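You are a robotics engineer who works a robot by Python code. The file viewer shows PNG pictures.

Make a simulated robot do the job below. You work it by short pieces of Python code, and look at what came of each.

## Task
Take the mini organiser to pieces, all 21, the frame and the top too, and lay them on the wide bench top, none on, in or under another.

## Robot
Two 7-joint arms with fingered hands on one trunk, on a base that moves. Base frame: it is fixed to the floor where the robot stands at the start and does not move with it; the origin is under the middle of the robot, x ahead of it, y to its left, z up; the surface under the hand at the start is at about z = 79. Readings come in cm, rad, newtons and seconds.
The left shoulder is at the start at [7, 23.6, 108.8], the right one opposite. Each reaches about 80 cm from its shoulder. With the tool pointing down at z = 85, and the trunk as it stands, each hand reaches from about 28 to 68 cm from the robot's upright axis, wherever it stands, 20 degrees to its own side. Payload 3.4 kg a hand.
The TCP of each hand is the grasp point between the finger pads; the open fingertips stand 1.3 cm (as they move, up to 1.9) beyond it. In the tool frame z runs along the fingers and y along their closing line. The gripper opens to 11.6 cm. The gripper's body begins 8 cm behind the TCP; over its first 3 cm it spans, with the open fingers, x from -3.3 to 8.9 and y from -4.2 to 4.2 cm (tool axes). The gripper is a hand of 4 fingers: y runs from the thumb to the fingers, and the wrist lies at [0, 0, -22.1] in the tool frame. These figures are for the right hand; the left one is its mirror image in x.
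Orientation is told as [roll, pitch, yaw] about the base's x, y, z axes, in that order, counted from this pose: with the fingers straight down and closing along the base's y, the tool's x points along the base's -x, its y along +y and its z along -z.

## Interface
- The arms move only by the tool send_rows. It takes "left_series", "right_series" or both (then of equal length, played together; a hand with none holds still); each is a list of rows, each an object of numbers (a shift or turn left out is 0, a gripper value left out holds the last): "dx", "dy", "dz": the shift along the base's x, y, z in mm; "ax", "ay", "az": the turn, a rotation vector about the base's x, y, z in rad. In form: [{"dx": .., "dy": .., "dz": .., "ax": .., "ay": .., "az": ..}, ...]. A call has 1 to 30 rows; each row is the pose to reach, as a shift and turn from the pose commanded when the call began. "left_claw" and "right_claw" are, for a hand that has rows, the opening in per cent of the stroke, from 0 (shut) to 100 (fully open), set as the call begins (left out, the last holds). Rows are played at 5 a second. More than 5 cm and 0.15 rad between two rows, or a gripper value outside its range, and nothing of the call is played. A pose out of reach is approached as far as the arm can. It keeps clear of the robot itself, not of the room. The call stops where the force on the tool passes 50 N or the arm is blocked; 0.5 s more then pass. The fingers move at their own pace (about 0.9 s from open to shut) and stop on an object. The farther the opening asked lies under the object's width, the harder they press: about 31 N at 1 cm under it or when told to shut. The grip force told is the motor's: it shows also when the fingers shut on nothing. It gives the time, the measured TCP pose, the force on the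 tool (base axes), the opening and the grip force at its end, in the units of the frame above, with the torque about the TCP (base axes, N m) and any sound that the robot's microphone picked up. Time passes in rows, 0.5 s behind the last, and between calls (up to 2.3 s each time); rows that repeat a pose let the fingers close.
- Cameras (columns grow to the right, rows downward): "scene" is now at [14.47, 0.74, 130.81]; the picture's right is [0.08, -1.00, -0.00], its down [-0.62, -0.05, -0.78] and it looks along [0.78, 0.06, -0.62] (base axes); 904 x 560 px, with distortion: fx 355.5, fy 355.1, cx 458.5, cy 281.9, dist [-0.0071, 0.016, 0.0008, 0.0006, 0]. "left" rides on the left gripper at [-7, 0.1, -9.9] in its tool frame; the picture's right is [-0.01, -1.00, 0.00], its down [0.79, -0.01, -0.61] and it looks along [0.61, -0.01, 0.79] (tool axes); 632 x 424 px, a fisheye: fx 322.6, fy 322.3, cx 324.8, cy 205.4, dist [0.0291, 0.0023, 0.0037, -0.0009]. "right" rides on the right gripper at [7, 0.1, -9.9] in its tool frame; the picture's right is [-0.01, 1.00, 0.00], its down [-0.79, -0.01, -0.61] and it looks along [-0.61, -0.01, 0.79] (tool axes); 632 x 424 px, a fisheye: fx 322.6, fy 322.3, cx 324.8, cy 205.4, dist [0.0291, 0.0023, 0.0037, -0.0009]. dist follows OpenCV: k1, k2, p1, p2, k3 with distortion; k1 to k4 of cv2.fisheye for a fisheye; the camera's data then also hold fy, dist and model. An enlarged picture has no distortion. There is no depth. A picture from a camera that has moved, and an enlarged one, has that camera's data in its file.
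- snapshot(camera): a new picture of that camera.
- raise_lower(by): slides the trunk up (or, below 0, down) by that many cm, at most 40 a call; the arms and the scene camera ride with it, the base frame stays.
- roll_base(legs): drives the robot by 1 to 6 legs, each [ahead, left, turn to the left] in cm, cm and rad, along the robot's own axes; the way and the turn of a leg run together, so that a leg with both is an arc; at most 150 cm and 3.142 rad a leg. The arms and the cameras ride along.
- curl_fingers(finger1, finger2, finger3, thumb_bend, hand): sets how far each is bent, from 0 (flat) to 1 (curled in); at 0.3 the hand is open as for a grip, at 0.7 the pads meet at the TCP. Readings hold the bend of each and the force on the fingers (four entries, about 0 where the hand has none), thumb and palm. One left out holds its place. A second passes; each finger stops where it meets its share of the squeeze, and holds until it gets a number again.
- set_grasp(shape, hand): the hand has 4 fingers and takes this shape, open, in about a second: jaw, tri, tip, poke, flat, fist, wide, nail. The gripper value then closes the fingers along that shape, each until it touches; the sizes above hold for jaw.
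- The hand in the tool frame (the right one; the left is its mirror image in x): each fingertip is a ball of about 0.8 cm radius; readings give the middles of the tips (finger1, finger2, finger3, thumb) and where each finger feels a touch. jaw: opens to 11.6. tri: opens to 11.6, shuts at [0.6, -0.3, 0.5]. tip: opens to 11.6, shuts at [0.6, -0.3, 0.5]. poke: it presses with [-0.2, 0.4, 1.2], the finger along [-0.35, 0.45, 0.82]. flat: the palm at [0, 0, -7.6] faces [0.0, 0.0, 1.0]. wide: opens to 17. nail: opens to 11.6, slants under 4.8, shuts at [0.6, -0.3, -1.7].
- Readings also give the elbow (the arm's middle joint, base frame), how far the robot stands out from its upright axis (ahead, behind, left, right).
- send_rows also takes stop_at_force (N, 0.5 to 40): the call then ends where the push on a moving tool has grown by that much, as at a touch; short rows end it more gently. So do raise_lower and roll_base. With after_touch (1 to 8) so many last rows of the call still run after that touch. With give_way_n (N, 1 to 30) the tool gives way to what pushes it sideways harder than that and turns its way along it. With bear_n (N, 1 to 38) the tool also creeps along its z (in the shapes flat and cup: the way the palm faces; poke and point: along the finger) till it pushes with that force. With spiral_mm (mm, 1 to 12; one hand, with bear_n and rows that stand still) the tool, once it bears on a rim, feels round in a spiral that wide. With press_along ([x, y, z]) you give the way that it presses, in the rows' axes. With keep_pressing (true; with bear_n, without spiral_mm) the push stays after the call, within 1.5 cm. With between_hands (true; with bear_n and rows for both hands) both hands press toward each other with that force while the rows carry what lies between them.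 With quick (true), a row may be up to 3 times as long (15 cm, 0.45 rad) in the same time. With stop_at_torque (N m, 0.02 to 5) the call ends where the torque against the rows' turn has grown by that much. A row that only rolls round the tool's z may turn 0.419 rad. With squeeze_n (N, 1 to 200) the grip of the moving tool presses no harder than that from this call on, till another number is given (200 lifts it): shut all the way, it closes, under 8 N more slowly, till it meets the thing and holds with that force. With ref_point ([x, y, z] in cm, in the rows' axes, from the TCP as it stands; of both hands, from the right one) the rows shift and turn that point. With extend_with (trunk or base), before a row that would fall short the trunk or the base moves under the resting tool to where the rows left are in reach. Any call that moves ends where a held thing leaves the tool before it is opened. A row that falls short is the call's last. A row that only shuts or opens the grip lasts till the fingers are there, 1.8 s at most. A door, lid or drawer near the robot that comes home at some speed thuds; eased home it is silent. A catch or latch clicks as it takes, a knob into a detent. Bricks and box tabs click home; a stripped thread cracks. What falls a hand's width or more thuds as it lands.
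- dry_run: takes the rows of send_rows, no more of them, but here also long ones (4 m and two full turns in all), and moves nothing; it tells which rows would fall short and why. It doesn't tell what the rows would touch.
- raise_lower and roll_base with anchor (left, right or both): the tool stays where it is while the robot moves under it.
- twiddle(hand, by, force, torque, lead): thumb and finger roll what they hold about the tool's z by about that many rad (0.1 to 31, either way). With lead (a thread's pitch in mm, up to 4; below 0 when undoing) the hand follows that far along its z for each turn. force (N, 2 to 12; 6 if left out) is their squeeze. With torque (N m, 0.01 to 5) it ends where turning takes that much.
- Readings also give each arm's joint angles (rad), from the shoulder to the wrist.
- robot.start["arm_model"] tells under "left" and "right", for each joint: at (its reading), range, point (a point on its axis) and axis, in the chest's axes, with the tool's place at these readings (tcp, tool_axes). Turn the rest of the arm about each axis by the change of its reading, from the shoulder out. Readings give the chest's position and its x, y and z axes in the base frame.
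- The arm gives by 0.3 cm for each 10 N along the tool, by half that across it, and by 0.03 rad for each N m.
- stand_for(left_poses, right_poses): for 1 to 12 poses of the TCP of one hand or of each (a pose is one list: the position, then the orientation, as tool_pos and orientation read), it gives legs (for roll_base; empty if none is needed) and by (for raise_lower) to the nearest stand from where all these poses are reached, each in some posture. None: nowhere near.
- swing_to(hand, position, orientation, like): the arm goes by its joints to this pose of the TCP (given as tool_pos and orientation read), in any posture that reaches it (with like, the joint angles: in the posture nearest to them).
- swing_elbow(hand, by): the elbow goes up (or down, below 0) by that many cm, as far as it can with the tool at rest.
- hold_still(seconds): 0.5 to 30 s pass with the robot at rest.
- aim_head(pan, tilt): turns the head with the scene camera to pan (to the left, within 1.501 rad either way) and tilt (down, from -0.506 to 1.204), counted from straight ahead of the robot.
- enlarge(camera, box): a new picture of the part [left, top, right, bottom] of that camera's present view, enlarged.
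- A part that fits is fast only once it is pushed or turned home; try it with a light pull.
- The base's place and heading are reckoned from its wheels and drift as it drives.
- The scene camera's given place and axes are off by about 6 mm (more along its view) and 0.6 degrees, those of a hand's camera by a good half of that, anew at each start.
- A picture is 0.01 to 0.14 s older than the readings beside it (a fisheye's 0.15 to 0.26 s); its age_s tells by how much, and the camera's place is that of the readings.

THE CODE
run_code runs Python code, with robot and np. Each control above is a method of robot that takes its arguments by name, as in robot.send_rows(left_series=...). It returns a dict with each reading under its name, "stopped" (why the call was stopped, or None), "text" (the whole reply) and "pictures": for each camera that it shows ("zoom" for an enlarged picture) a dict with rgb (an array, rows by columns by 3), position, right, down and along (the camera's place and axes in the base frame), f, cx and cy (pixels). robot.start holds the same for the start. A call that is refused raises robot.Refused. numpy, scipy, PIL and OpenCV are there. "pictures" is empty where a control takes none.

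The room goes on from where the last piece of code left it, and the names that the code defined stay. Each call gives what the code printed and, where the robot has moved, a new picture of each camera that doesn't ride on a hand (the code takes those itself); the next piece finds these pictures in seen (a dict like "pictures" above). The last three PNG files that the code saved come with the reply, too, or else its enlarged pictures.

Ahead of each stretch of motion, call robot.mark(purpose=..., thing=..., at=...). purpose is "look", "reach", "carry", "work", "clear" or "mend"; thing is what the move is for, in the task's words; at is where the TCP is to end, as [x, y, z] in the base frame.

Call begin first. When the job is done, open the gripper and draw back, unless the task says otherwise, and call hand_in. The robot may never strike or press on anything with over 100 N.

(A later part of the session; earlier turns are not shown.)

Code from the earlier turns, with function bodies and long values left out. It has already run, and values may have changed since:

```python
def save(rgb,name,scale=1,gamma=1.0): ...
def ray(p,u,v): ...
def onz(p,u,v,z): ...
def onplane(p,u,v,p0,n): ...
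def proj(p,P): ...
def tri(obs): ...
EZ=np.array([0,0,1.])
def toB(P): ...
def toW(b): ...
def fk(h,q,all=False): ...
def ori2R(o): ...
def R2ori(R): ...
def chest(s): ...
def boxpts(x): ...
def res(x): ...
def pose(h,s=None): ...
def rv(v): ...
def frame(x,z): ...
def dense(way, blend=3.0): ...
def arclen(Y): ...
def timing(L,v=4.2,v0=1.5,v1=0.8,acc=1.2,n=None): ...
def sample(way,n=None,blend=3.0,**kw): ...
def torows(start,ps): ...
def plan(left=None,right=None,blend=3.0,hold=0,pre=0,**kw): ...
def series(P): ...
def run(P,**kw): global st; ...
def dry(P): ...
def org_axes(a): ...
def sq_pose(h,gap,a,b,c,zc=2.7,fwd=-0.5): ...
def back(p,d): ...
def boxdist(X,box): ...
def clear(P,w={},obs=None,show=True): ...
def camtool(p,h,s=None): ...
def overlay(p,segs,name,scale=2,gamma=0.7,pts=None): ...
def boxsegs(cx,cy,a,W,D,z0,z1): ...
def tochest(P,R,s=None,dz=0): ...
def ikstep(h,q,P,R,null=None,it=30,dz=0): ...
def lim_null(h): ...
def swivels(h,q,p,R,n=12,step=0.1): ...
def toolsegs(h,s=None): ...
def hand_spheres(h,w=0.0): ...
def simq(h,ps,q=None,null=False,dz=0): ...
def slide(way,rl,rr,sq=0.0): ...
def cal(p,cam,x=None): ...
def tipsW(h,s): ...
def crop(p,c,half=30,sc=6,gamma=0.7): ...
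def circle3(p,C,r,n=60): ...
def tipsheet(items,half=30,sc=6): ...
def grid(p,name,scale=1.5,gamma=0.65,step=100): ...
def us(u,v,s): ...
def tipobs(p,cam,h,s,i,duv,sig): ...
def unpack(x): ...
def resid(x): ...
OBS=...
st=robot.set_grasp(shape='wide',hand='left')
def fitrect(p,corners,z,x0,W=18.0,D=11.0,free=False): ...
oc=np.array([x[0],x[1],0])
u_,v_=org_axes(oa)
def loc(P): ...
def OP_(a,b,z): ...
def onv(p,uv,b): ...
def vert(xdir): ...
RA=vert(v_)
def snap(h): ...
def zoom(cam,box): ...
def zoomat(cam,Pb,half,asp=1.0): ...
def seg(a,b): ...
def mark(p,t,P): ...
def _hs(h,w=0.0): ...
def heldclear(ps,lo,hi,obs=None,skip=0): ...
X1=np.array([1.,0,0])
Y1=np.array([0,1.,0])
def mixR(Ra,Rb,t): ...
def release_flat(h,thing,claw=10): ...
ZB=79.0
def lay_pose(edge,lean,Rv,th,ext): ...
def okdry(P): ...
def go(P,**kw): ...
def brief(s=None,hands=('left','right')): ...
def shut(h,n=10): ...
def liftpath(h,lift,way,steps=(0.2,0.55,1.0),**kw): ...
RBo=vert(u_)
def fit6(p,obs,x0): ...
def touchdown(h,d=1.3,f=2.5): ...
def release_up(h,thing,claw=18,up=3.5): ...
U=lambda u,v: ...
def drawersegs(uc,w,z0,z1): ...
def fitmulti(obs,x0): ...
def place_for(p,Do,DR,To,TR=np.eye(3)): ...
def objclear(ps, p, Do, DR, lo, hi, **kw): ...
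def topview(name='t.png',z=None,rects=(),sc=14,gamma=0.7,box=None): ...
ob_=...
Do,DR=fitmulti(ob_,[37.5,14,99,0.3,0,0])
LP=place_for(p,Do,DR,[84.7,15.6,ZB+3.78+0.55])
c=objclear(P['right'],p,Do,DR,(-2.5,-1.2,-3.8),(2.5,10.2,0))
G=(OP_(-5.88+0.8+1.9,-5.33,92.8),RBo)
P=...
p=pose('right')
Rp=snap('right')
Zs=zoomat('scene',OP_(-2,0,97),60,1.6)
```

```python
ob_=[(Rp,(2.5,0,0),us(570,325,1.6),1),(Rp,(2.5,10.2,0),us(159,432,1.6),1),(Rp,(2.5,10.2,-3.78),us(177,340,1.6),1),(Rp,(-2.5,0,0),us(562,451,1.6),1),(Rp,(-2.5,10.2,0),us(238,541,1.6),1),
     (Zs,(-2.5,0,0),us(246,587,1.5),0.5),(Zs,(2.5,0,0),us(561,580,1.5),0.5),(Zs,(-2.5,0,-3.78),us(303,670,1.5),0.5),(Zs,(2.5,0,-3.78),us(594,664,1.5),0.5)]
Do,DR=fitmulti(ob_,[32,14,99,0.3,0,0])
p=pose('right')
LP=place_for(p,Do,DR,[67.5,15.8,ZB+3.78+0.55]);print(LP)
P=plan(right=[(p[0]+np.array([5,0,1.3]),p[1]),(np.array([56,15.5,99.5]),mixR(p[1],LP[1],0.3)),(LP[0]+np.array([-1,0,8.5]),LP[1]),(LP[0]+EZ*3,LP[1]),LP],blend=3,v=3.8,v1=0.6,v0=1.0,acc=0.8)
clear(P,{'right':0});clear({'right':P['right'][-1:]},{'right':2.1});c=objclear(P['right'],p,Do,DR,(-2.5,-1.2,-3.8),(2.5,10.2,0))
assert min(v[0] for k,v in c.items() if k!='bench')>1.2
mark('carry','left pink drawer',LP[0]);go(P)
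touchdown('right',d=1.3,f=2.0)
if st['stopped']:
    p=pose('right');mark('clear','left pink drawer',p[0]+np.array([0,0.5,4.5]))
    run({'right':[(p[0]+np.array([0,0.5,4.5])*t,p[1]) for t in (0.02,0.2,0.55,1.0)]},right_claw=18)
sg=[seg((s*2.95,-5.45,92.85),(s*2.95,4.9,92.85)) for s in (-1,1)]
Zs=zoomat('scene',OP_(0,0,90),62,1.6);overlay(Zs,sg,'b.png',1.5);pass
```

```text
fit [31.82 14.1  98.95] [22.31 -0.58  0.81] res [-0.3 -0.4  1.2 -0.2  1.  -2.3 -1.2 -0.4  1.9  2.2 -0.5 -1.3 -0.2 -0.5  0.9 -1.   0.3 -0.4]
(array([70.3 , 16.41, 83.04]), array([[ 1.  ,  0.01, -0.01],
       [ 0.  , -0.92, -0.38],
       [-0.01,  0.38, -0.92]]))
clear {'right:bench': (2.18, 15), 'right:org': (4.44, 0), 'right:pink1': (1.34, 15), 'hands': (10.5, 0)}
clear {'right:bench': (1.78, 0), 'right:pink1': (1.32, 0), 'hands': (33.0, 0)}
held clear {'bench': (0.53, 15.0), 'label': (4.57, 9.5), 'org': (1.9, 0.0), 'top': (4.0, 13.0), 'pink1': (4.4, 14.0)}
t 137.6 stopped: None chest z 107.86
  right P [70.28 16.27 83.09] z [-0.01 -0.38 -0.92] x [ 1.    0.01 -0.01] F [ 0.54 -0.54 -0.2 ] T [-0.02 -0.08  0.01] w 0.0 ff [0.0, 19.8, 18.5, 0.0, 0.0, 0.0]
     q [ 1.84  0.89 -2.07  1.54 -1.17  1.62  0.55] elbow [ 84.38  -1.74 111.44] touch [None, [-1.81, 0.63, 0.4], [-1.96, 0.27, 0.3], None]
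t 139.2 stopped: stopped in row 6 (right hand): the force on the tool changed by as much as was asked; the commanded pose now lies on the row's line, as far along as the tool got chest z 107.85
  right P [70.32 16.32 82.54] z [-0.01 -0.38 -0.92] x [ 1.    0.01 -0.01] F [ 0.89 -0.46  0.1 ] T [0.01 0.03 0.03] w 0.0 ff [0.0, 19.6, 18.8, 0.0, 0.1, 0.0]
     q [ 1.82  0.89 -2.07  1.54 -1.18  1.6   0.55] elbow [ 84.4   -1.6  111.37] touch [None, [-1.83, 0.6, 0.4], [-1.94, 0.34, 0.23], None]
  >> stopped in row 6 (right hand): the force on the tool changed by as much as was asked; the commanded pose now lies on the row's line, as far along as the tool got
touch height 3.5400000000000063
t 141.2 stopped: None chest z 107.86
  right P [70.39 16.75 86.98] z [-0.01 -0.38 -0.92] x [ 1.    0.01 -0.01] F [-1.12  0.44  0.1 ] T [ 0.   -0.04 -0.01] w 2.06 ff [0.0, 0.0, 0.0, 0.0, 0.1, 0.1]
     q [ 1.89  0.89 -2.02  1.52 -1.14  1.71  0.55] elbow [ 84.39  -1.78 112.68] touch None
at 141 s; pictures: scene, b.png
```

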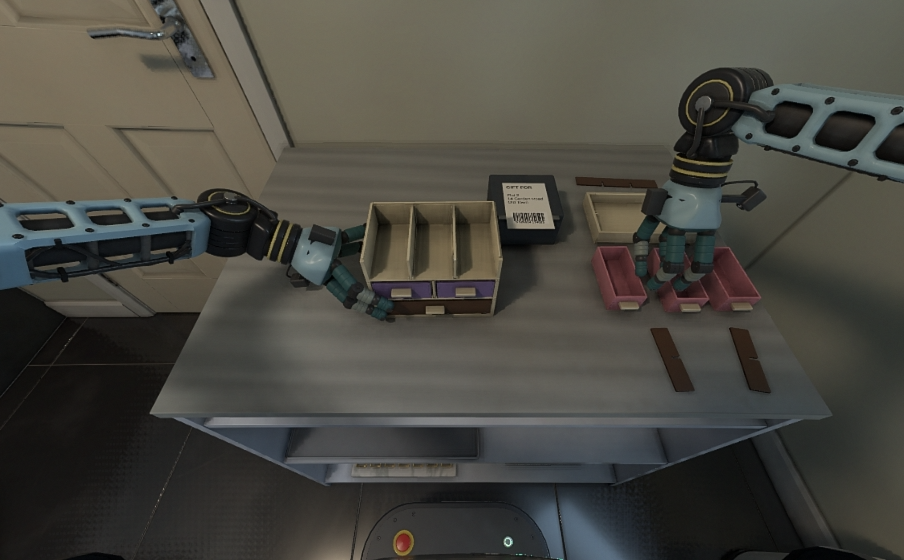

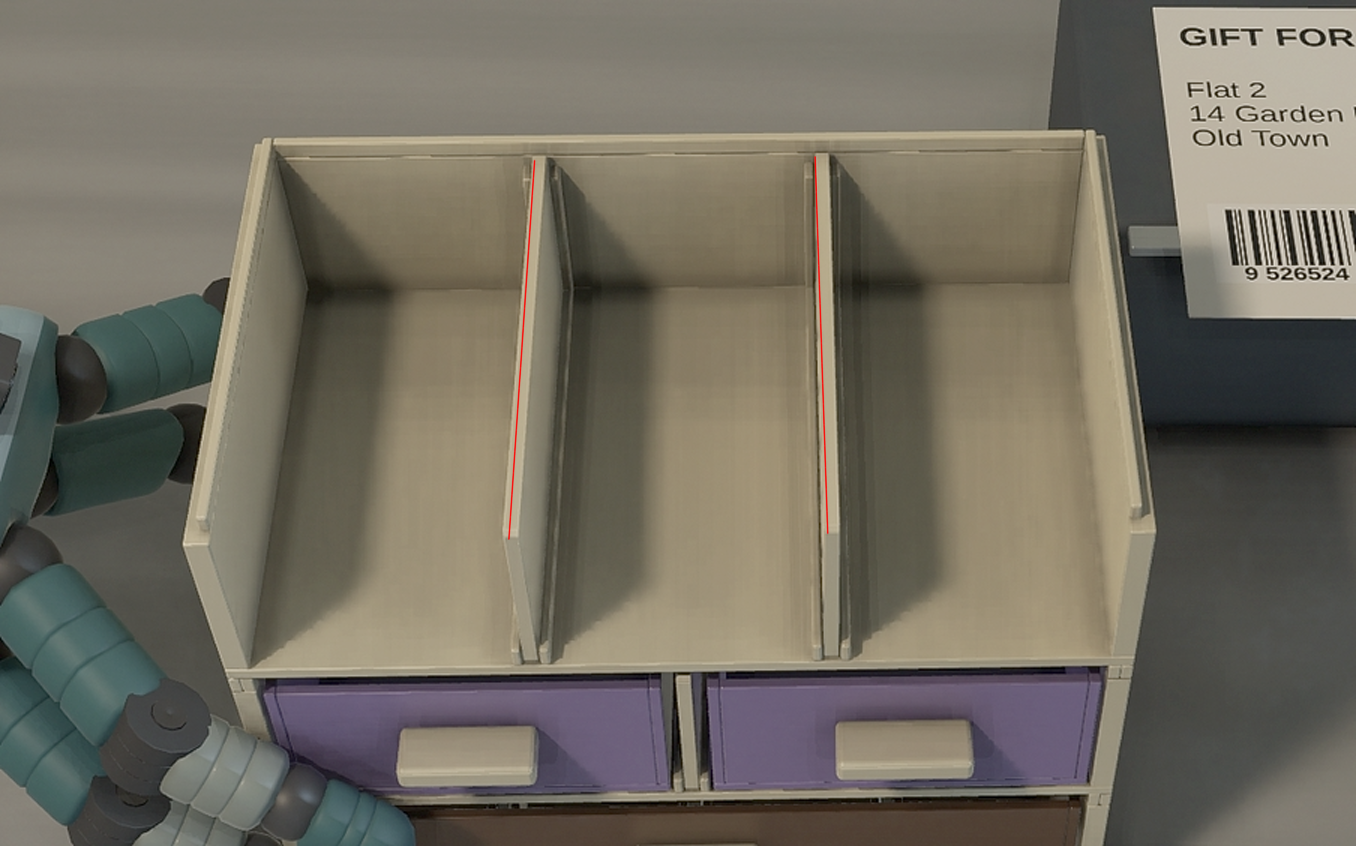

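```python
oc=oc+u_*0.09
OBS['pink3']=(67.6,20.4,0,5,11.4,ZB,82.8)
G=(OP_(2.95,-0.28,92.3),RA);p=pose('right')
P=plan(right=[(np.array([62,18,95]),mixR(p[1],RA,0.4)),(np.array([48,19.5,99]),RA),(G[0]+EZ*6.5,RA),G],blend=2.5,v1=0.5,acc=0.8)
clear({'right':P['right'][:-4]},{'right':2.2})
mark('reach','right partition of the upper tier',G[0]);go(P,right_claw=19)
print(pose('right')[0]-G[0])
shut('right',12)
p=pose('right');mark('carry','right partition of the upper tier',p[0]+EZ*5)
run({'right':[(p[0]+EZ*t,p[1]) for t in (0.3,0.9,1.8)]},stop_at_force=5)
Zs=zoomat('scene',OP_(0,0,92),60,1.6);overlay(Zs,[],'b.png',1.3);overlay(snap('right'),[],'a.png',1.6);pass
```

```text
clear {'right:org': (3.07, 15), 'right:pink1': (3.9, 0), 'right:pink3': (2.71, 0), 'hands': (13.3, 15)}
t 146.5 stopped: None chest z 107.68
  right P [40.57 19.92 92.42] z [ 0. -0. -1.] x [-0.02  1.   -0.  ] F [-0.91 -0.4  -0.1 ] T [0.01 0.01 0.  ] w 2.14 ff [0.0, 0.1, 0.0, 0.1, 0.0, 0.0]
     q [ 1.86  0.22 -1.72  1.44 -1.28  1.53 -0.4 ] elbow [ 67.83   5.88 115.09] touch None
[-0.1   0.1   0.12]
t 147.9 stopped: None chest z 107.68
  right P [40.57 19.92 92.41] z [ 0. -0. -1.] x [-0.03  1.   -0.  ] F [-0.6   0.66 -0.1 ] T [ 0.02 -0.01  0.02] w 0.0 ff [10.2, 10.1, 8.2, 0.1, 12.2, 0.1]
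     q [ 1.86  0.22 -1.72  1.44 -1.28  1.53 -0.4 ] elbow [ 67.83   5.88 115.09] touch [[1.96, 0.34, 0.47], [-1.97, 0.28, 0.44], [-1.96, -0.05, 0.47], [1.88, 0.02, 0.52]]
t 149.2 stopped: None chest z 107.68
  right P [40.59 19.92 94.07] z [ 0. -0. -1.] x [-0.02  1.   -0.  ] F [-0.36  0.46 -0.1 ] T [-0.01  0.02  0.02] w 0.0 ff [12.0, 10.7, 10.2, 0.0, 12.5, 0.1]
     q [ 1.89  0.22 -1.7   1.42 -1.26  1.56 -0.41] elbow [ 68.17   5.63 115.88] touch [[1.87, 0.26, 0.35], [-1.78, 0.15, 0.4], [-1.88, -0.02, 0.37], [1.88, -0.08, 0.47]]
at 149 s; pictures: scene, b.png, a.png
```

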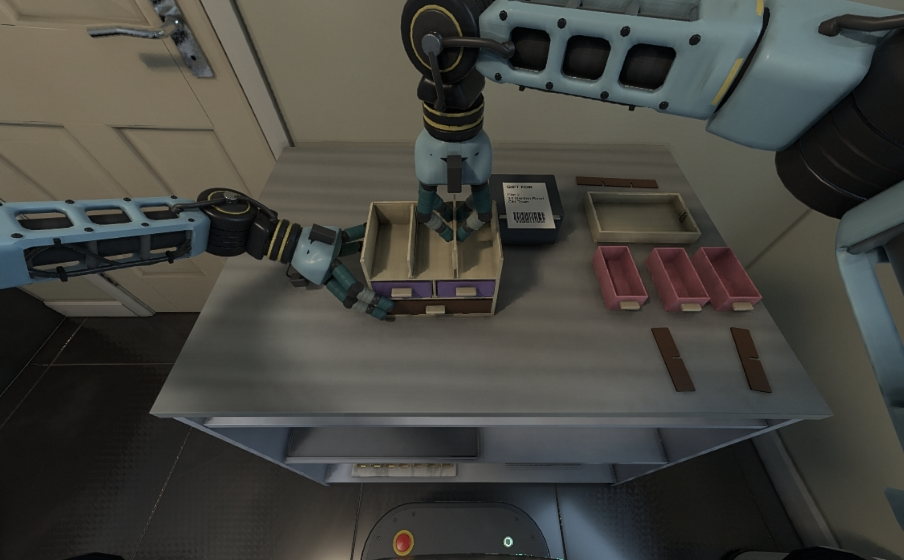

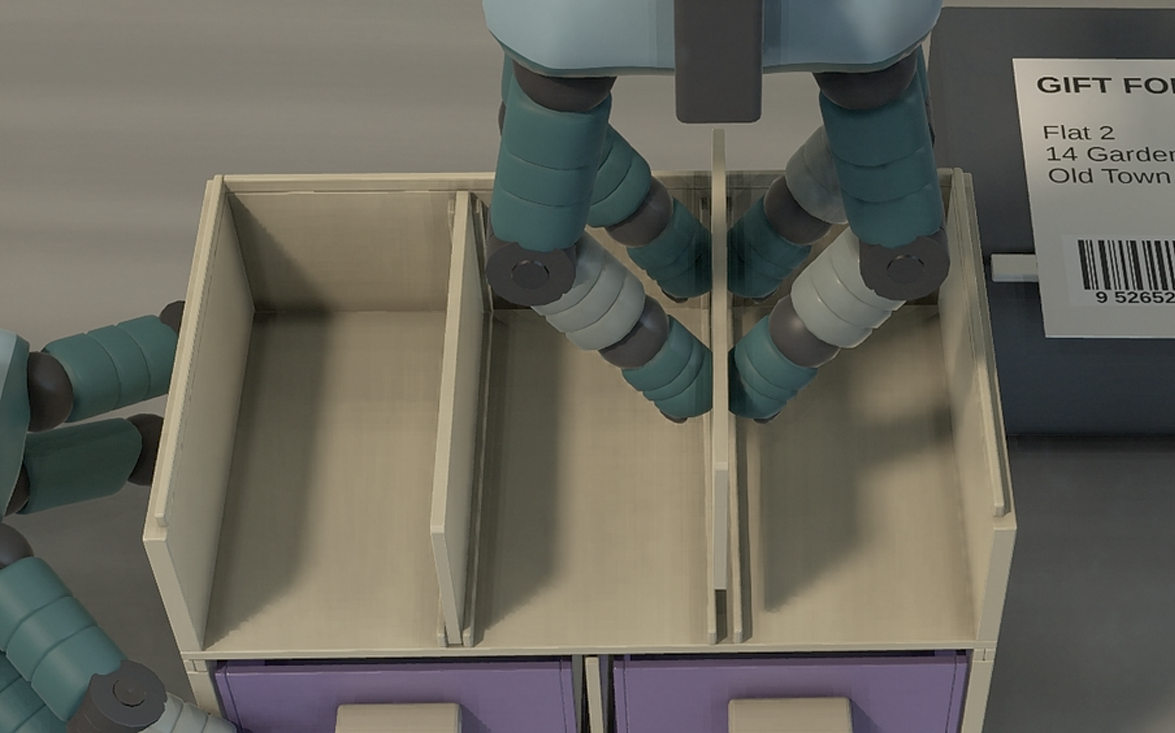

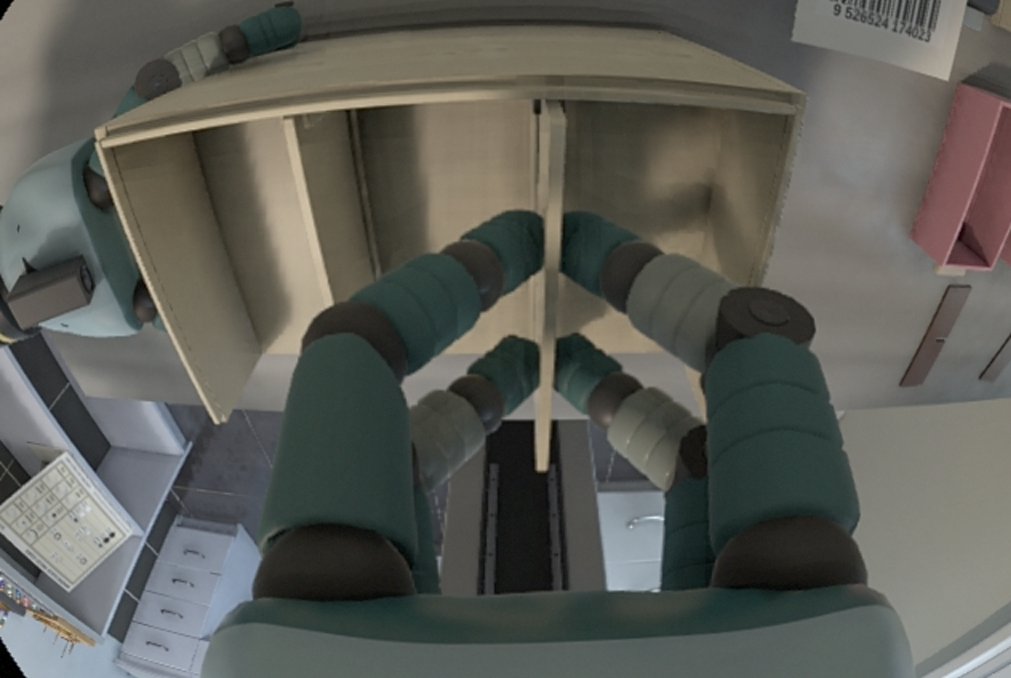

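```python
LP=lay_pose((80.3,7.4),-X1,vert(Y1),np.radians(45),3.6);print(LP[0])
p=pose('right')
P=liftpath('right',3.6,[(p[0]+EZ*5.5,p[1]),(p[0]+np.array([12,-4,5.5]),mixR(p[1],LP[1],0.2)),(LP[0]+np.array([-3,0,7]),LP[1]),LP],steps=(0.4,1.0))
clear({'right':P['right'][1:]},{'right':0});c=heldclear(P['right'],(-5.2,-0.15,-0.5),(5.2,0.15,3.6),skip=1)
mark('carry','right partition of the upper tier',LP[0]);go(P)
release_flat('right','right partition of the upper tier')
G=(OP_(-2.95,-0.28,92.3),RA);p=pose('right')
P=plan(right=[(np.array([62,12,96]),mixR(p[1],RA,0.6)),(np.array([46,18.5,99.5]),RA),(G[0]+EZ*6.5,RA),G],blend=2.5,v1=0.5,acc=0.8)
clear({'right':P['right'][:-4]},{'right':2.2});print(okdry(P))
Zs=zoomat('scene',OP_(0,0,90),62,1.6);overlay(Zs,[seg((s*2.95,-5.45,92.85),(s*2.95,4.9,92.85)) for s in (-1,)],'b.png',1.2);overlay(snap('right'),[],'a.png',1.4);pass
```

```text
[77.75  7.4  81.8 ]
clear {'right:bench': (0.8, 16), 'right:org': (2.81, 0), 'right:pink1': (4.22, 16), 'right:pink2': (5.54, 16), 'right:pink3': (3.91, 16), 'hands': (13.3, 0)}
held clear {'bench': (0.15, 17.0), 'org': (0.65, 1.0), 'pink1': (1.9, 15.0), 'pink2': (2.68, 17.0)}
t 153.9 stopped: None chest z 107.58
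  right P [77.84  7.5  81.83] z [ 0.71  0.   -0.71] x [-0.  1.  0.] F [1.02 0.14 0.  ] T [-0.03 -0.01 -0.02] w 0.0 ff [12.1, 10.4, 10.2, 0.1, 12.2, 0.0]
     q [ 2.    0.97 -2.41  2.28 -1.93  1.81 -0.29] elbow [ 86.32  -4.05 112.83] touch [[1.89, 0.24, 0.51], [-1.77, 0.23, 0.4], [-1.91, -0.19, 0.44], [1.89, 0.01, 0.51]]
t 155.0 stopped: None chest z 107.58
  right P [75.06  7.34 85.96] z [ 0.71  0.   -0.71] x [-0.  1.  0.] F [-0.38  0.68 -0.1 ] T [-0.01 -0.01  0.01] w 1.38 ff [0.0, 0.1, 0.0, 0.0, 0.0, 0.0]
     q [ 2.06  0.92 -2.29  2.31 -1.78  1.9  -0.26] elbow [ 85.17  -3.36 114.37] touch None
clear {'right:bench': (5.32, 0), 'right:org': (3.07, 12), 'right:pink1': (4.93, 0), 'right:pink3': (5.03, 0), 'hands': (8.3, 12)}
True
at 155 s; pictures: scene, b.png, a.png
```

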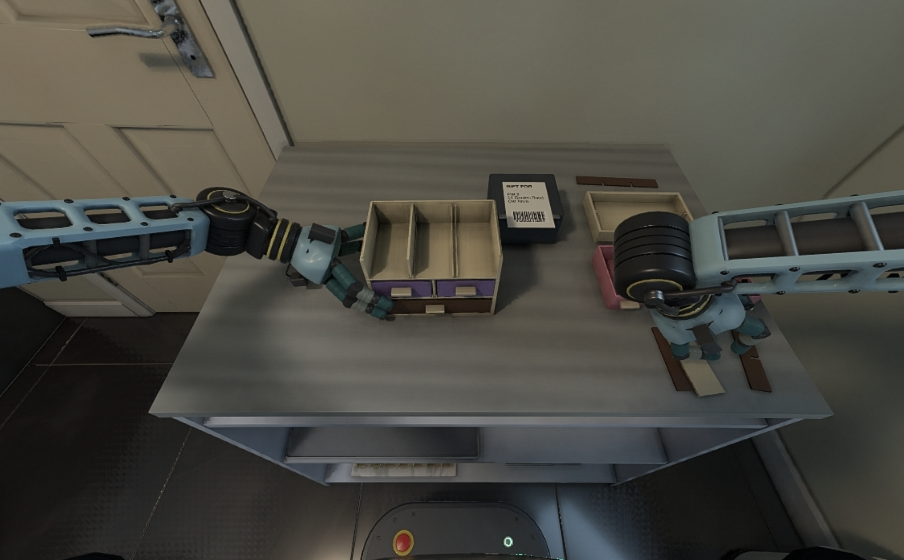

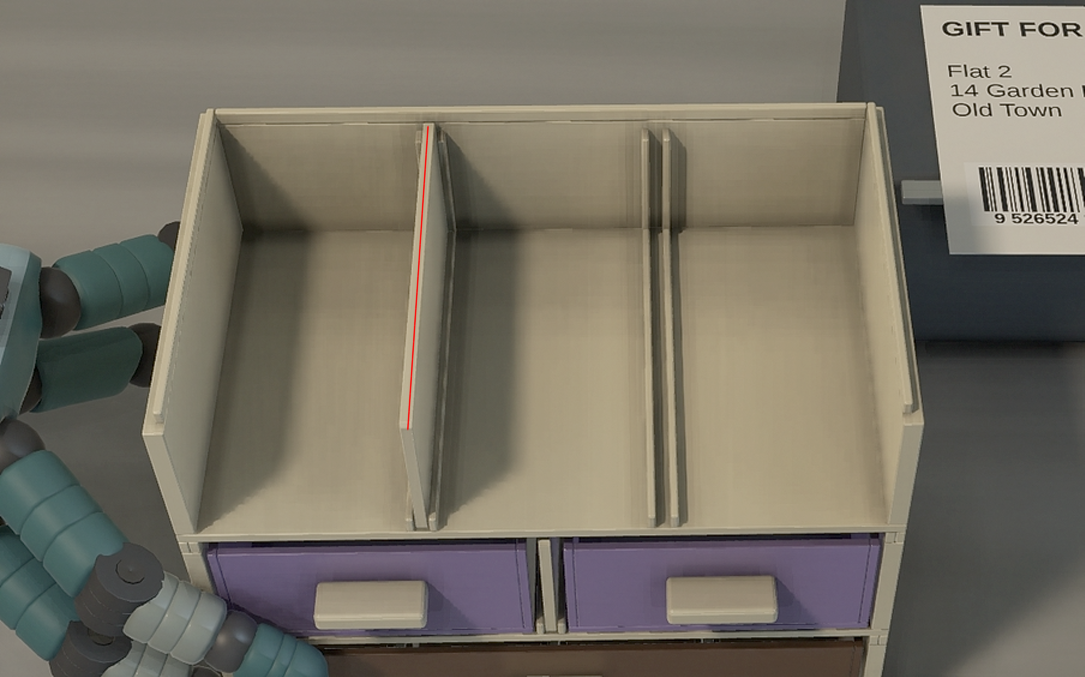

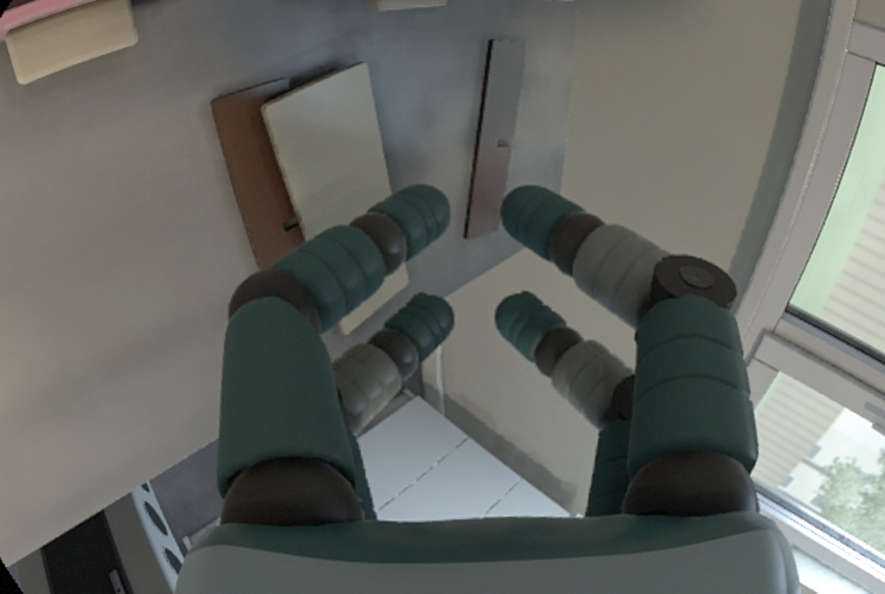

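```python
Rp=snap('right')
for n,uv,z in [('pBL',(262,104),ZB+0.6),('pBR',(364,63),ZB+0.3),('pFL',(343,333),ZB+0.6),('pFR',(409,284),ZB+0.3),('c2BL',(213,100),ZB+0.3),('c2BR',(288,79),ZB+0.3),('c1BL',(490,40),ZB+0.3),('c1FL',(467,238),ZB+0.3)]:
    print(n,toB(onz(Rp,*us(*uv,1.4),z)))
Zs=zoomat('scene',np.array([77,6,79]),40,1.6);overlay(Zs,[],'b.png',1.2)
Rm=rv(np.cross(EZ,-X1)*np.radians(8))@vert(Y1)
tipoff=Rm@np.array([0,-6.6,0.5]);print(tipoff,Rm@np.array([0,6.6,0.5]))
```

```text
pBL [72.25 11.99 79.6 ]
pBR [76.29 12.46 79.3 ]
pFL [73.5   2.02 79.6 ]
pFR [77.51  2.3  79.3 ]
c2BL [70.87 12.48 79.3 ]
c2BR [73.37 12.49 79.3 ]
c1BL [82.9  12.65 79.3 ]
c1FL [81.43  3.09 79.3 ]
[-6.47  0.   -1.41] [6.61 0.   0.42]
at 155 s; pictures: b.png
```

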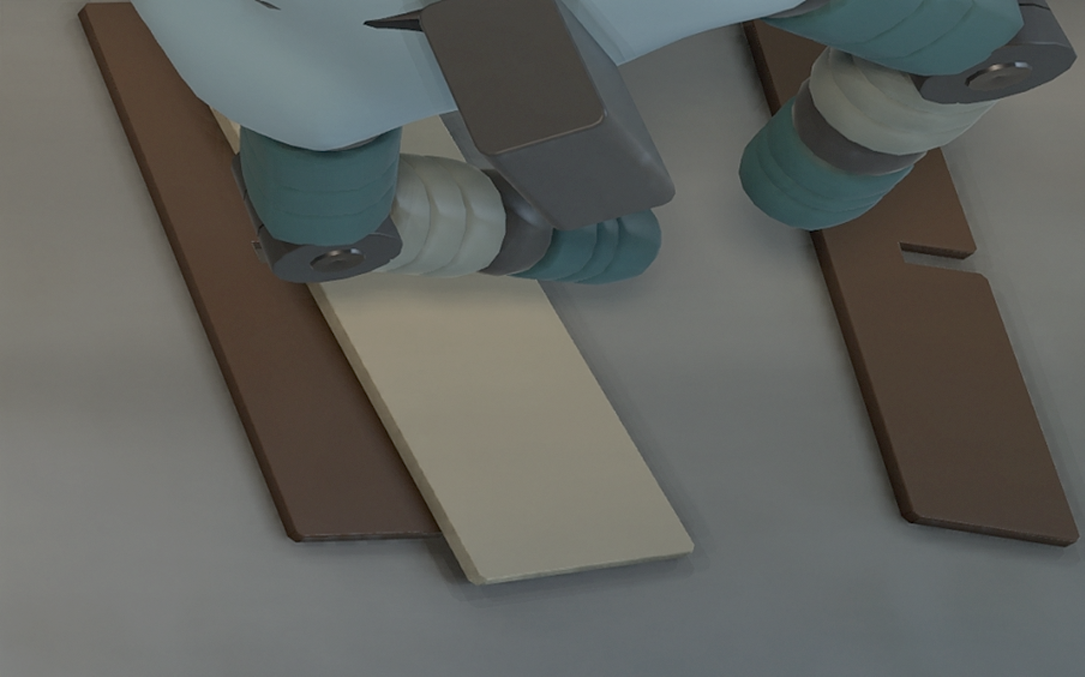

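```python
Ra=rv([0,0,np.radians(5)])@Rm;Rb=rv([0,0,np.radians(-4)])@Rm
off=np.array([0,-6.6,0.5])
A=(np.array([75.4,7.2,ZB+0.45+0.8+0.5])-Ra@off,Ra);p=pose('right')
P=plan(right=[(A[0]+np.array([-1,0,4.5]),mixR(p[1],Ra,0.8)),A],blend=2,v1=0.5)
clear(P,{'right':11.6})
mark('mend','right partition of the upper tier',A[0]);go(P,right_claw=100)
p=pose('right');c0=p[0]+p[1]@off
rows=[p]*3
for t in np.arange(1,9)/8:
    R=mixR(p[1],Rb,t);rows.append((c0+np.array([2.95,0.25,0])*t-R@off,R))
run({'right':rows},bear_n=3)
overlay(snap('right'),[],'a.png',1.4)
Zs=zoomat('scene',np.array([77,6,79]),40,1.6);overlay(Zs,[],'b.png',1.2);pass
```

```text
clear {'right:bench': (0.74, 8), 'right:pink1': (4.49, 8), 'right:pink2': (3.55, 8), 'right:pink3': (4.53, 0), 'hands': (30.0, 0)}
t 157.3 stopped: None chest z 107.99
  right P [81.69  7.78 82.1 ] z [ 0.14  0.01 -0.99] x [-0.09  1.   -0.01] F [-0.39 -0.17  0.  ] T [-0.04 -0.05  0.01] w 11.6 ff [0.1, 0.1, 0.0, 0.0, 0.0, 0.0]
     q [ 2.18  1.67 -2.29  2.2  -1.81  1.58 -1.1 ] elbow [ 91.83 -19.74 106.25] touch None
t 160.0 stopped: None chest z 107.99
  right P [84.94  7.06 81.29] z [ 0.13 -0.01 -0.99] x [0.07 1.   0.  ] F [-0.55  1.07 -0.1 ] T [-0.01  0.    0.  ] w 11.6 ff [0.0, 0.0, 0.2, 0.1, 0.0, 0.0]
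     q [ 2.15  1.76 -2.26  2.15 -1.84  1.59 -1.07] elbow [ 91.74 -21.85 104.81] touch None
at 161 s; pictures: scene, a.png, b.png
```

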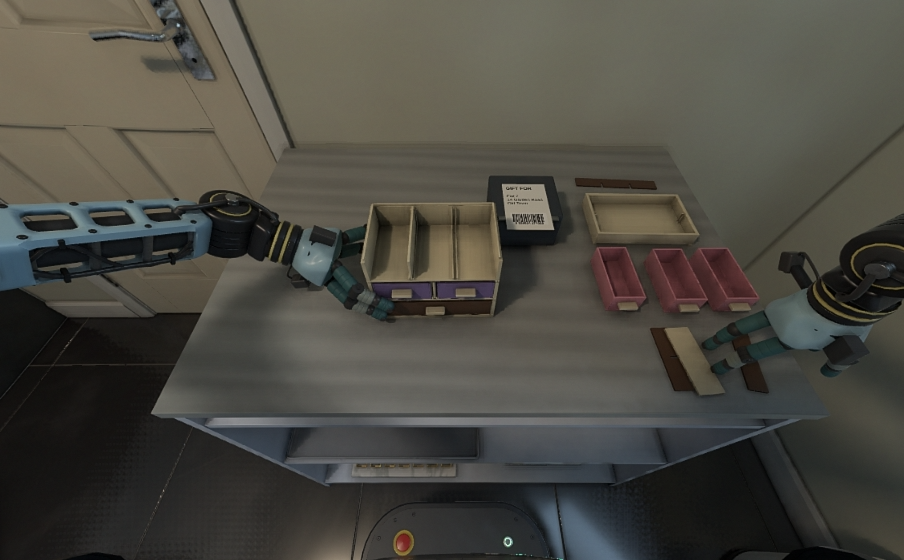

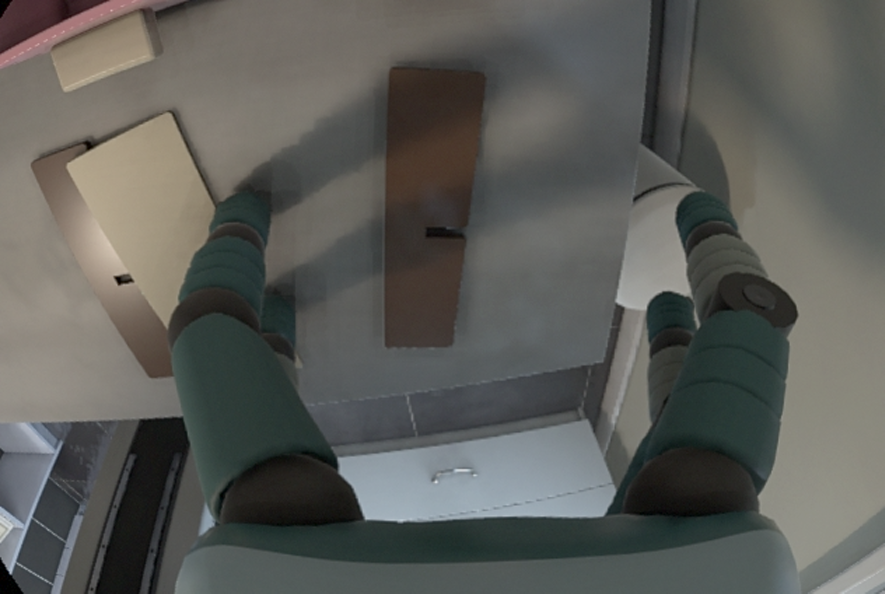

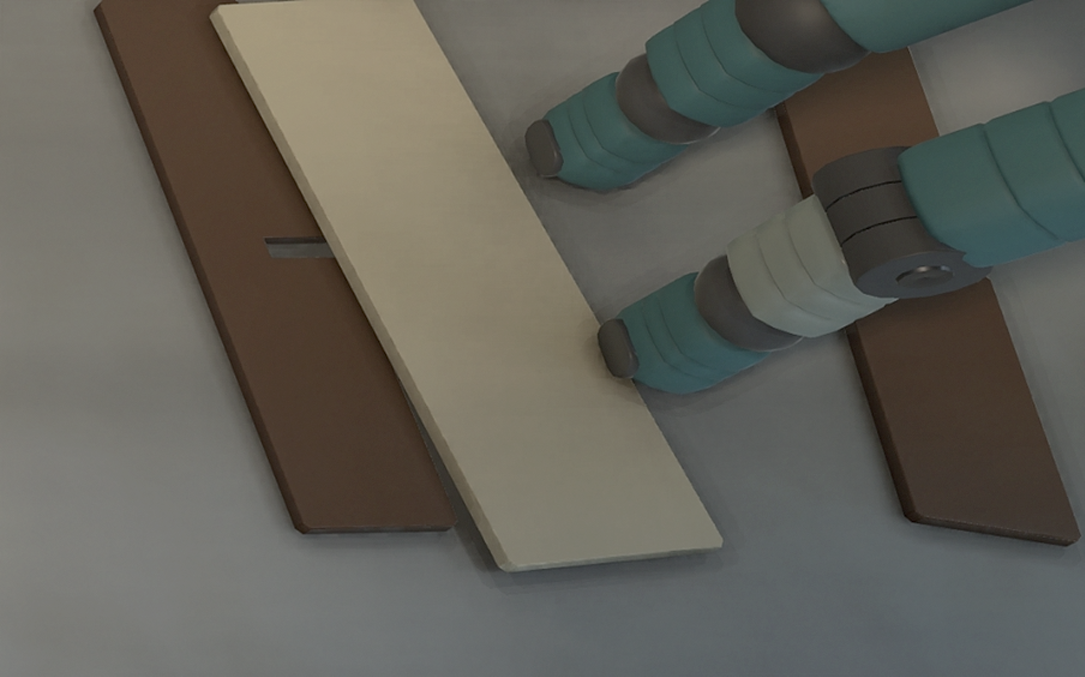

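```python
p=pose('right');print([toB(t) for t in tipsW('right',st)])
mark('mend','right partition of the upper tier',p[0]-EZ*0.8)
run({'right':[(p[0]+EZ*0.7,p[1])]})
st=robot.curl_fingers(finger3=0.14,thumb_bend=0.14,hand='right');brief(hands=['right']);print(st['right_fingertips'],[toB(t) for t in tipsW('right',st)])
Zs=zoomat('scene',np.array([77,7,79]),42,1.6);overlay(Zs,[],'b.png',1.2,pts=tipsW('right',st));pass
```

```text
[array([91.67,  8.5 , 81.86]), array([91.39,  4.72, 81.66]), array([78.29,  5.66, 80.1 ]), array([78.62,  9.45, 79.88])]
t 161.4 stopped: None chest z 107.99
  right P [84.91  7.07 81.97] z [ 0.13 -0.01 -0.99] x [0.07 1.   0.  ] F [ 0.19 -0.61 -0.2 ] T [-0.02  0.03 -0.02] w 11.6 ff [0.0, 0.0, 0.1, 0.0, 0.0, 0.0]
     q [ 2.16  1.76 -2.24  2.15 -1.83  1.61 -1.07] elbow [ 91.74 -21.85 104.81] touch None
t 162.6 stopped: None chest z 107.99
  right P [84.91  7.07 81.98] z [ 0.13 -0.01 -0.99] x [0.07 1.   0.  ] F [-0.02  0.22  0.4 ] T [ 0.02 -0.03  0.01] w 13.25 ff [0.1, 0.0, 0.0, 0.0, 0.0, 0.1]
     q [ 2.16  1.76 -2.24  2.15 -1.83  1.61 -1.07] elbow [ 91.74 -21.85 104.81] touch None
[[1.91, 6.63, 0.33], [-1.88, 6.59, 0.52], [-1.94, -7.93, -0.2], [1.86, -8.14, -0.31]] [array([91.64,  8.5 , 82.55]), array([91.35,  4.72, 82.35]), array([76.9 ,  5.69, 81.11]), array([76.95,  9.5 , 81.19])]
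at 163 s; pictures: scene, b.png
```

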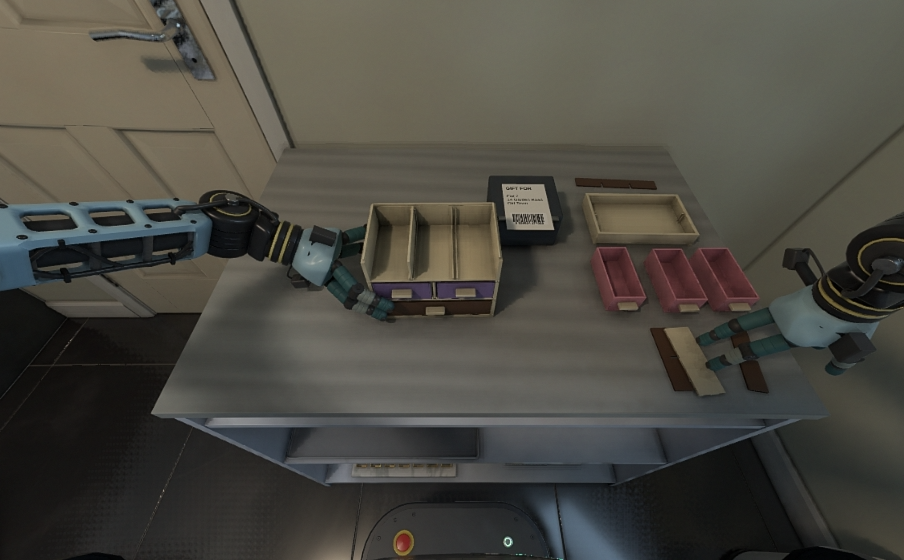

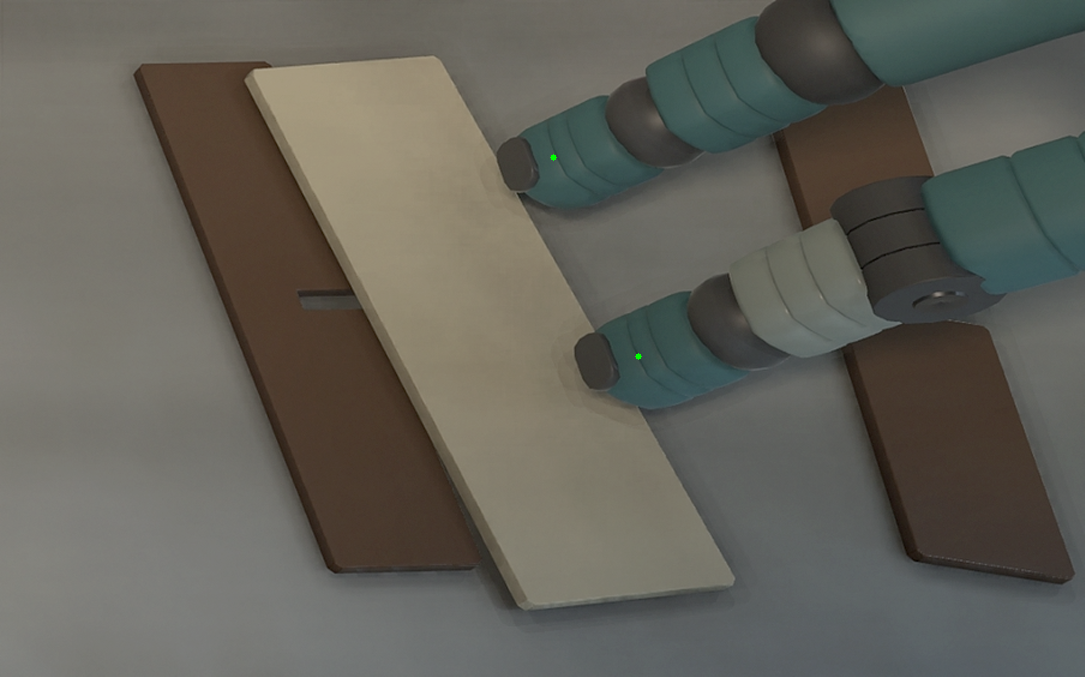

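```python
p=pose('right')
rows=[(p[0]+np.array(d),p[1]) for d in [(-0.6,0,-0.15),(-1.15,0,-0.45),(-1.2,0,-0.7),(-1.2,0,-0.9),(-1.2,0,-1.1),(-1.2,0,-1.3),(-1.2,0,-1.5)]]
run({'right':rows},stop_at_force=3.0);print([toB(t) for t in tipsW('right',st)])
```

```text
t 164.7 stopped: stopped in row 7 (right hand): the force on the tool changed by as much as was asked; the commanded pose now lies on the row's line, as far along as the tool got chest z 108.03
  right P [83.66  7.15 80.95] z [ 0.13 -0.   -0.99] x [0.07 1.   0.  ] F [0.07 0.19 2.5 ] T [ 0.04  0.21 -0.03] w 13.16 ff [0.1, 0.0, 1.3, 0.0, 1.2, 0.0]
     q [ 2.05  1.72 -2.19  2.17 -1.82  1.55 -1.02] elbow [ 92.05 -21.37 105.87] touch [None, None, [-1.89, -8.21, 0.52], [1.74, -8.22, 0.48]]
  >> stopped in row 7 (right hand): the force on the tool changed by as much as was asked; the commanded pose now lies on the row's line, as far along as the tool got
[array([90.39,  8.59, 81.47]), array([90.12,  4.81, 81.26]), array([75.58,  5.78, 80.17]), array([75.82,  9.45, 80.18])]
at 165 s; pictures: scene
```

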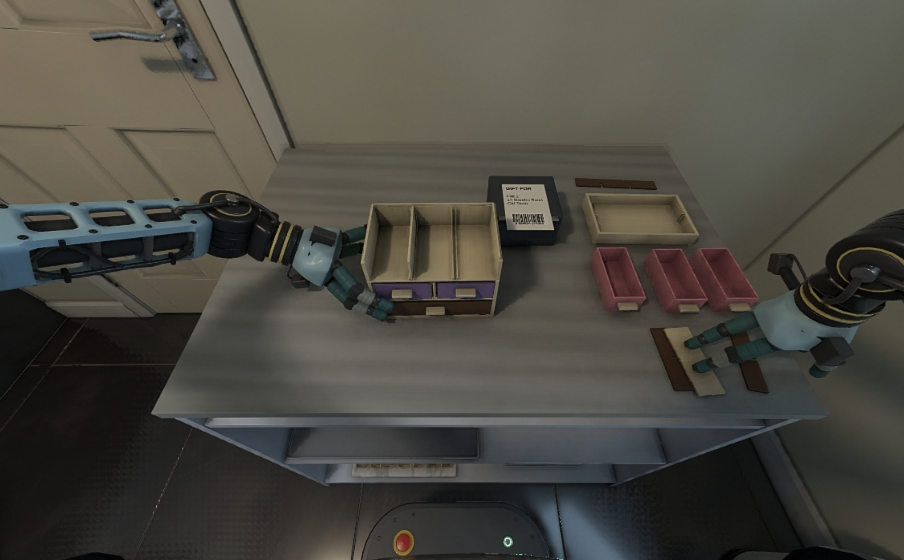

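```python
p=pose('right');off=np.array([0,-8.1,-0.25]);c0=p[0]+p[1]@off;rows=[]
for t in np.arange(1,8)/7:
    R=rv([0,0,-0.11*t])@p[1];rows.append((c0+np.array([2.6*t,0.2*t,-0.08-0.14*min(1,t*2.5)])-R@off,R))
run({'right':rows})
Zs=zoomat('scene',np.array([77,7,79]),42,1.6);overlay(Zs,[],'b.png',1.2);pass
```

```text
t 166.7 stopped: None chest z 108.03
  right P [86.    6.28 80.84] z [ 0.12 -0.02 -0.99] x [0.18 0.98 0.01] F [-2.08  0.17  3.9 ] T [ 0.11  0.31 -0.01] w 13.33 ff [0.0, 0.0, 0.4, 0.0, 3.4, 0.1]
     q [ 2.04  1.77 -2.16  2.12 -1.83  1.57 -1.  ] elbow [ 92.02 -22.6  105.01] touch [None, None, [-1.87, -8.76, 0.17], [1.7, -8.3, 0.28]]
at 167 s; pictures: scene, b.png
```

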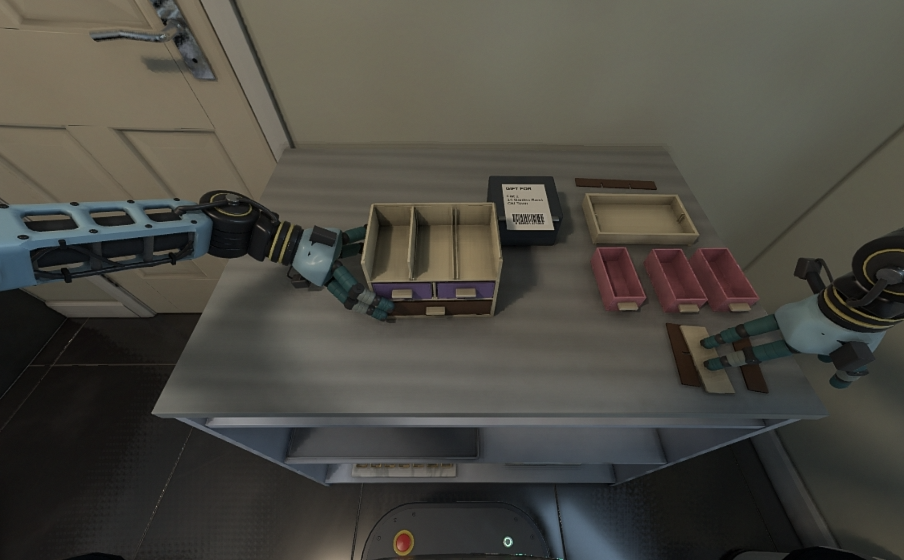

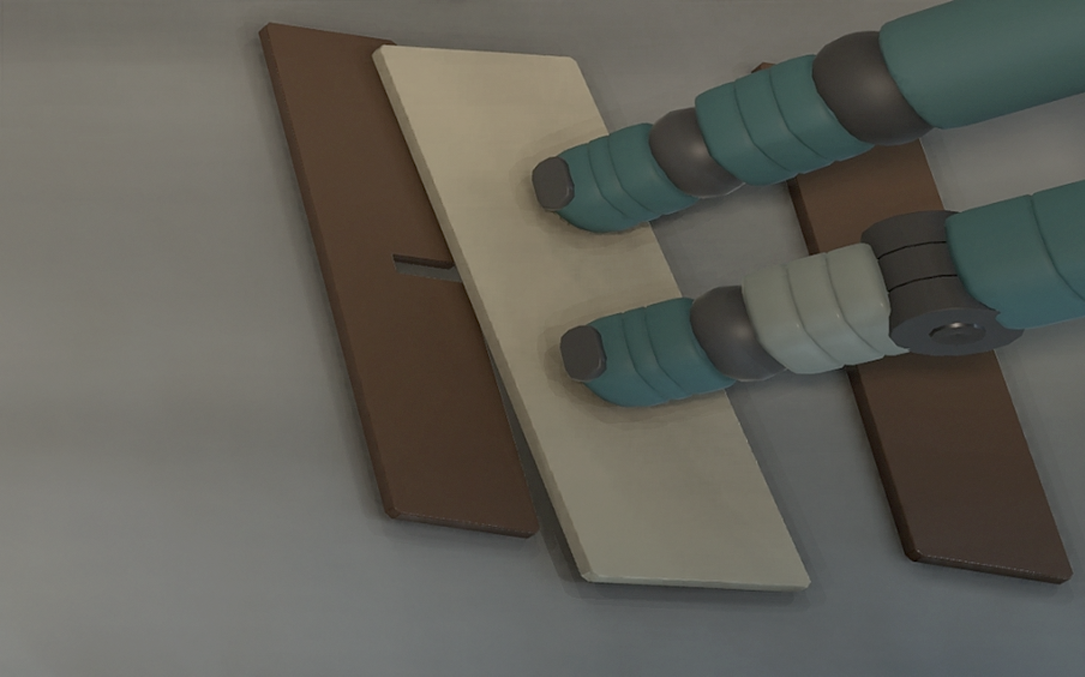

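```python
for n,uv,z in [('pBL',(385,47),ZB+0.6),('pFL',(592,572),ZB+0.6),('pBR',(573,57),ZB+0.3),('pFR',(809,581),ZB+0.3),('c2BL',(270,25),ZB+0.3),('c2BR',(393,41),ZB+0.3),('c2FL',(397,512),ZB+0.3),('c2FR',(537,528),ZB+0.3)]:
    print(n,toB(onz(Zs,*us(*uv,1.2),z)))
T=[toB(t) for t in tipsW('right',st)];print(T)
p=pose('right');off=np.array([0,-8.1,-0.25]);c0=p[0]+p[1]@off;print(c0)
```

```text
pBL [75.92 12.7  79.6 ]
pFL [75.57  2.41 79.6 ]
pBR [79.73 12.64 79.3 ]
pFR [79.5   2.34 79.3 ]
c2BL [74.06 13.36 79.3 ]
c2BR [76.34 13.   79.3 ]
c2FL [72.8   3.59 79.3 ]
c2FR [75.15  3.3  79.3 ]
[array([92.86,  6.98, 81.33]), array([92.17,  3.26, 81.11]), array([77.2 ,  5.93, 80.28]), array([78.28,  9.43, 80.17])]
[78.06  7.72 80.1 ]
at 167 s; pictures: none, as the robot has not moved
```

```python
R=rv([0,0,0.14])@p[1]
f=lambda c,R:(np.array(c)-R@off,R)
rows=[f(c0+EZ*0.7,p[1]),f([77,8.1,81.0],mixR(p[1],R,0.4)),f([75.4,8.6,81.0],mixR(p[1],R,0.8)),f([74.6,8.8,80.8],R),f([74.6,8.8,80.35],R)]
mark('mend','right partition of the upper tier',rows[-1][0])
run({'right':rows})
T=[toB(t) for t in tipsW('right',st)];print(T,st['right_fingertips'])
Zs=zoomat('scene',np.array([77,7,79]),42,1.6);overlay(Zs,[],'b.png',1.2,pts=tipsW('right',st));overlay(snap('right'),[],'a.png',1.6);pass
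```

```text
t 167.5 stopped: stopped in row 2 (right hand): the held thing left the tool; the commanded pose is now the measured one chest z 108.03
  right P [85.99  6.35 80.93] z [ 0.12 -0.01 -0.99] x [0.18 0.98 0.01] F [ 0.25 -0.74  2.7 ] T [ 0.11  0.19 -0.03] w 13.14 ff [0.0, 0.0, 0.1, 0.0, 3.0, 0.0]
     q [ 2.03  1.78 -2.15  2.12 -1.82  1.56 -1.01] elbow [ 92.03 -22.71 105.33] touch [None, None, None, [1.73, -8.17, 0.5]]
  >> stopped in row 2 (right hand): the held thing left the tool; the commanded pose is now the measured one
[array([92.85,  7.03, 81.41]), array([92.15,  3.31, 81.19]), array([77.18,  6.03, 80.38]), array([78.4 ,  9.46, 80.23])] [[1.91, 6.63, 0.33], [-1.88, 6.59, 0.52], [-1.91, -8.61, -0.5], [1.68, -8.05, -0.25]]
at 167 s; pictures: scene, b.png, a.png
```

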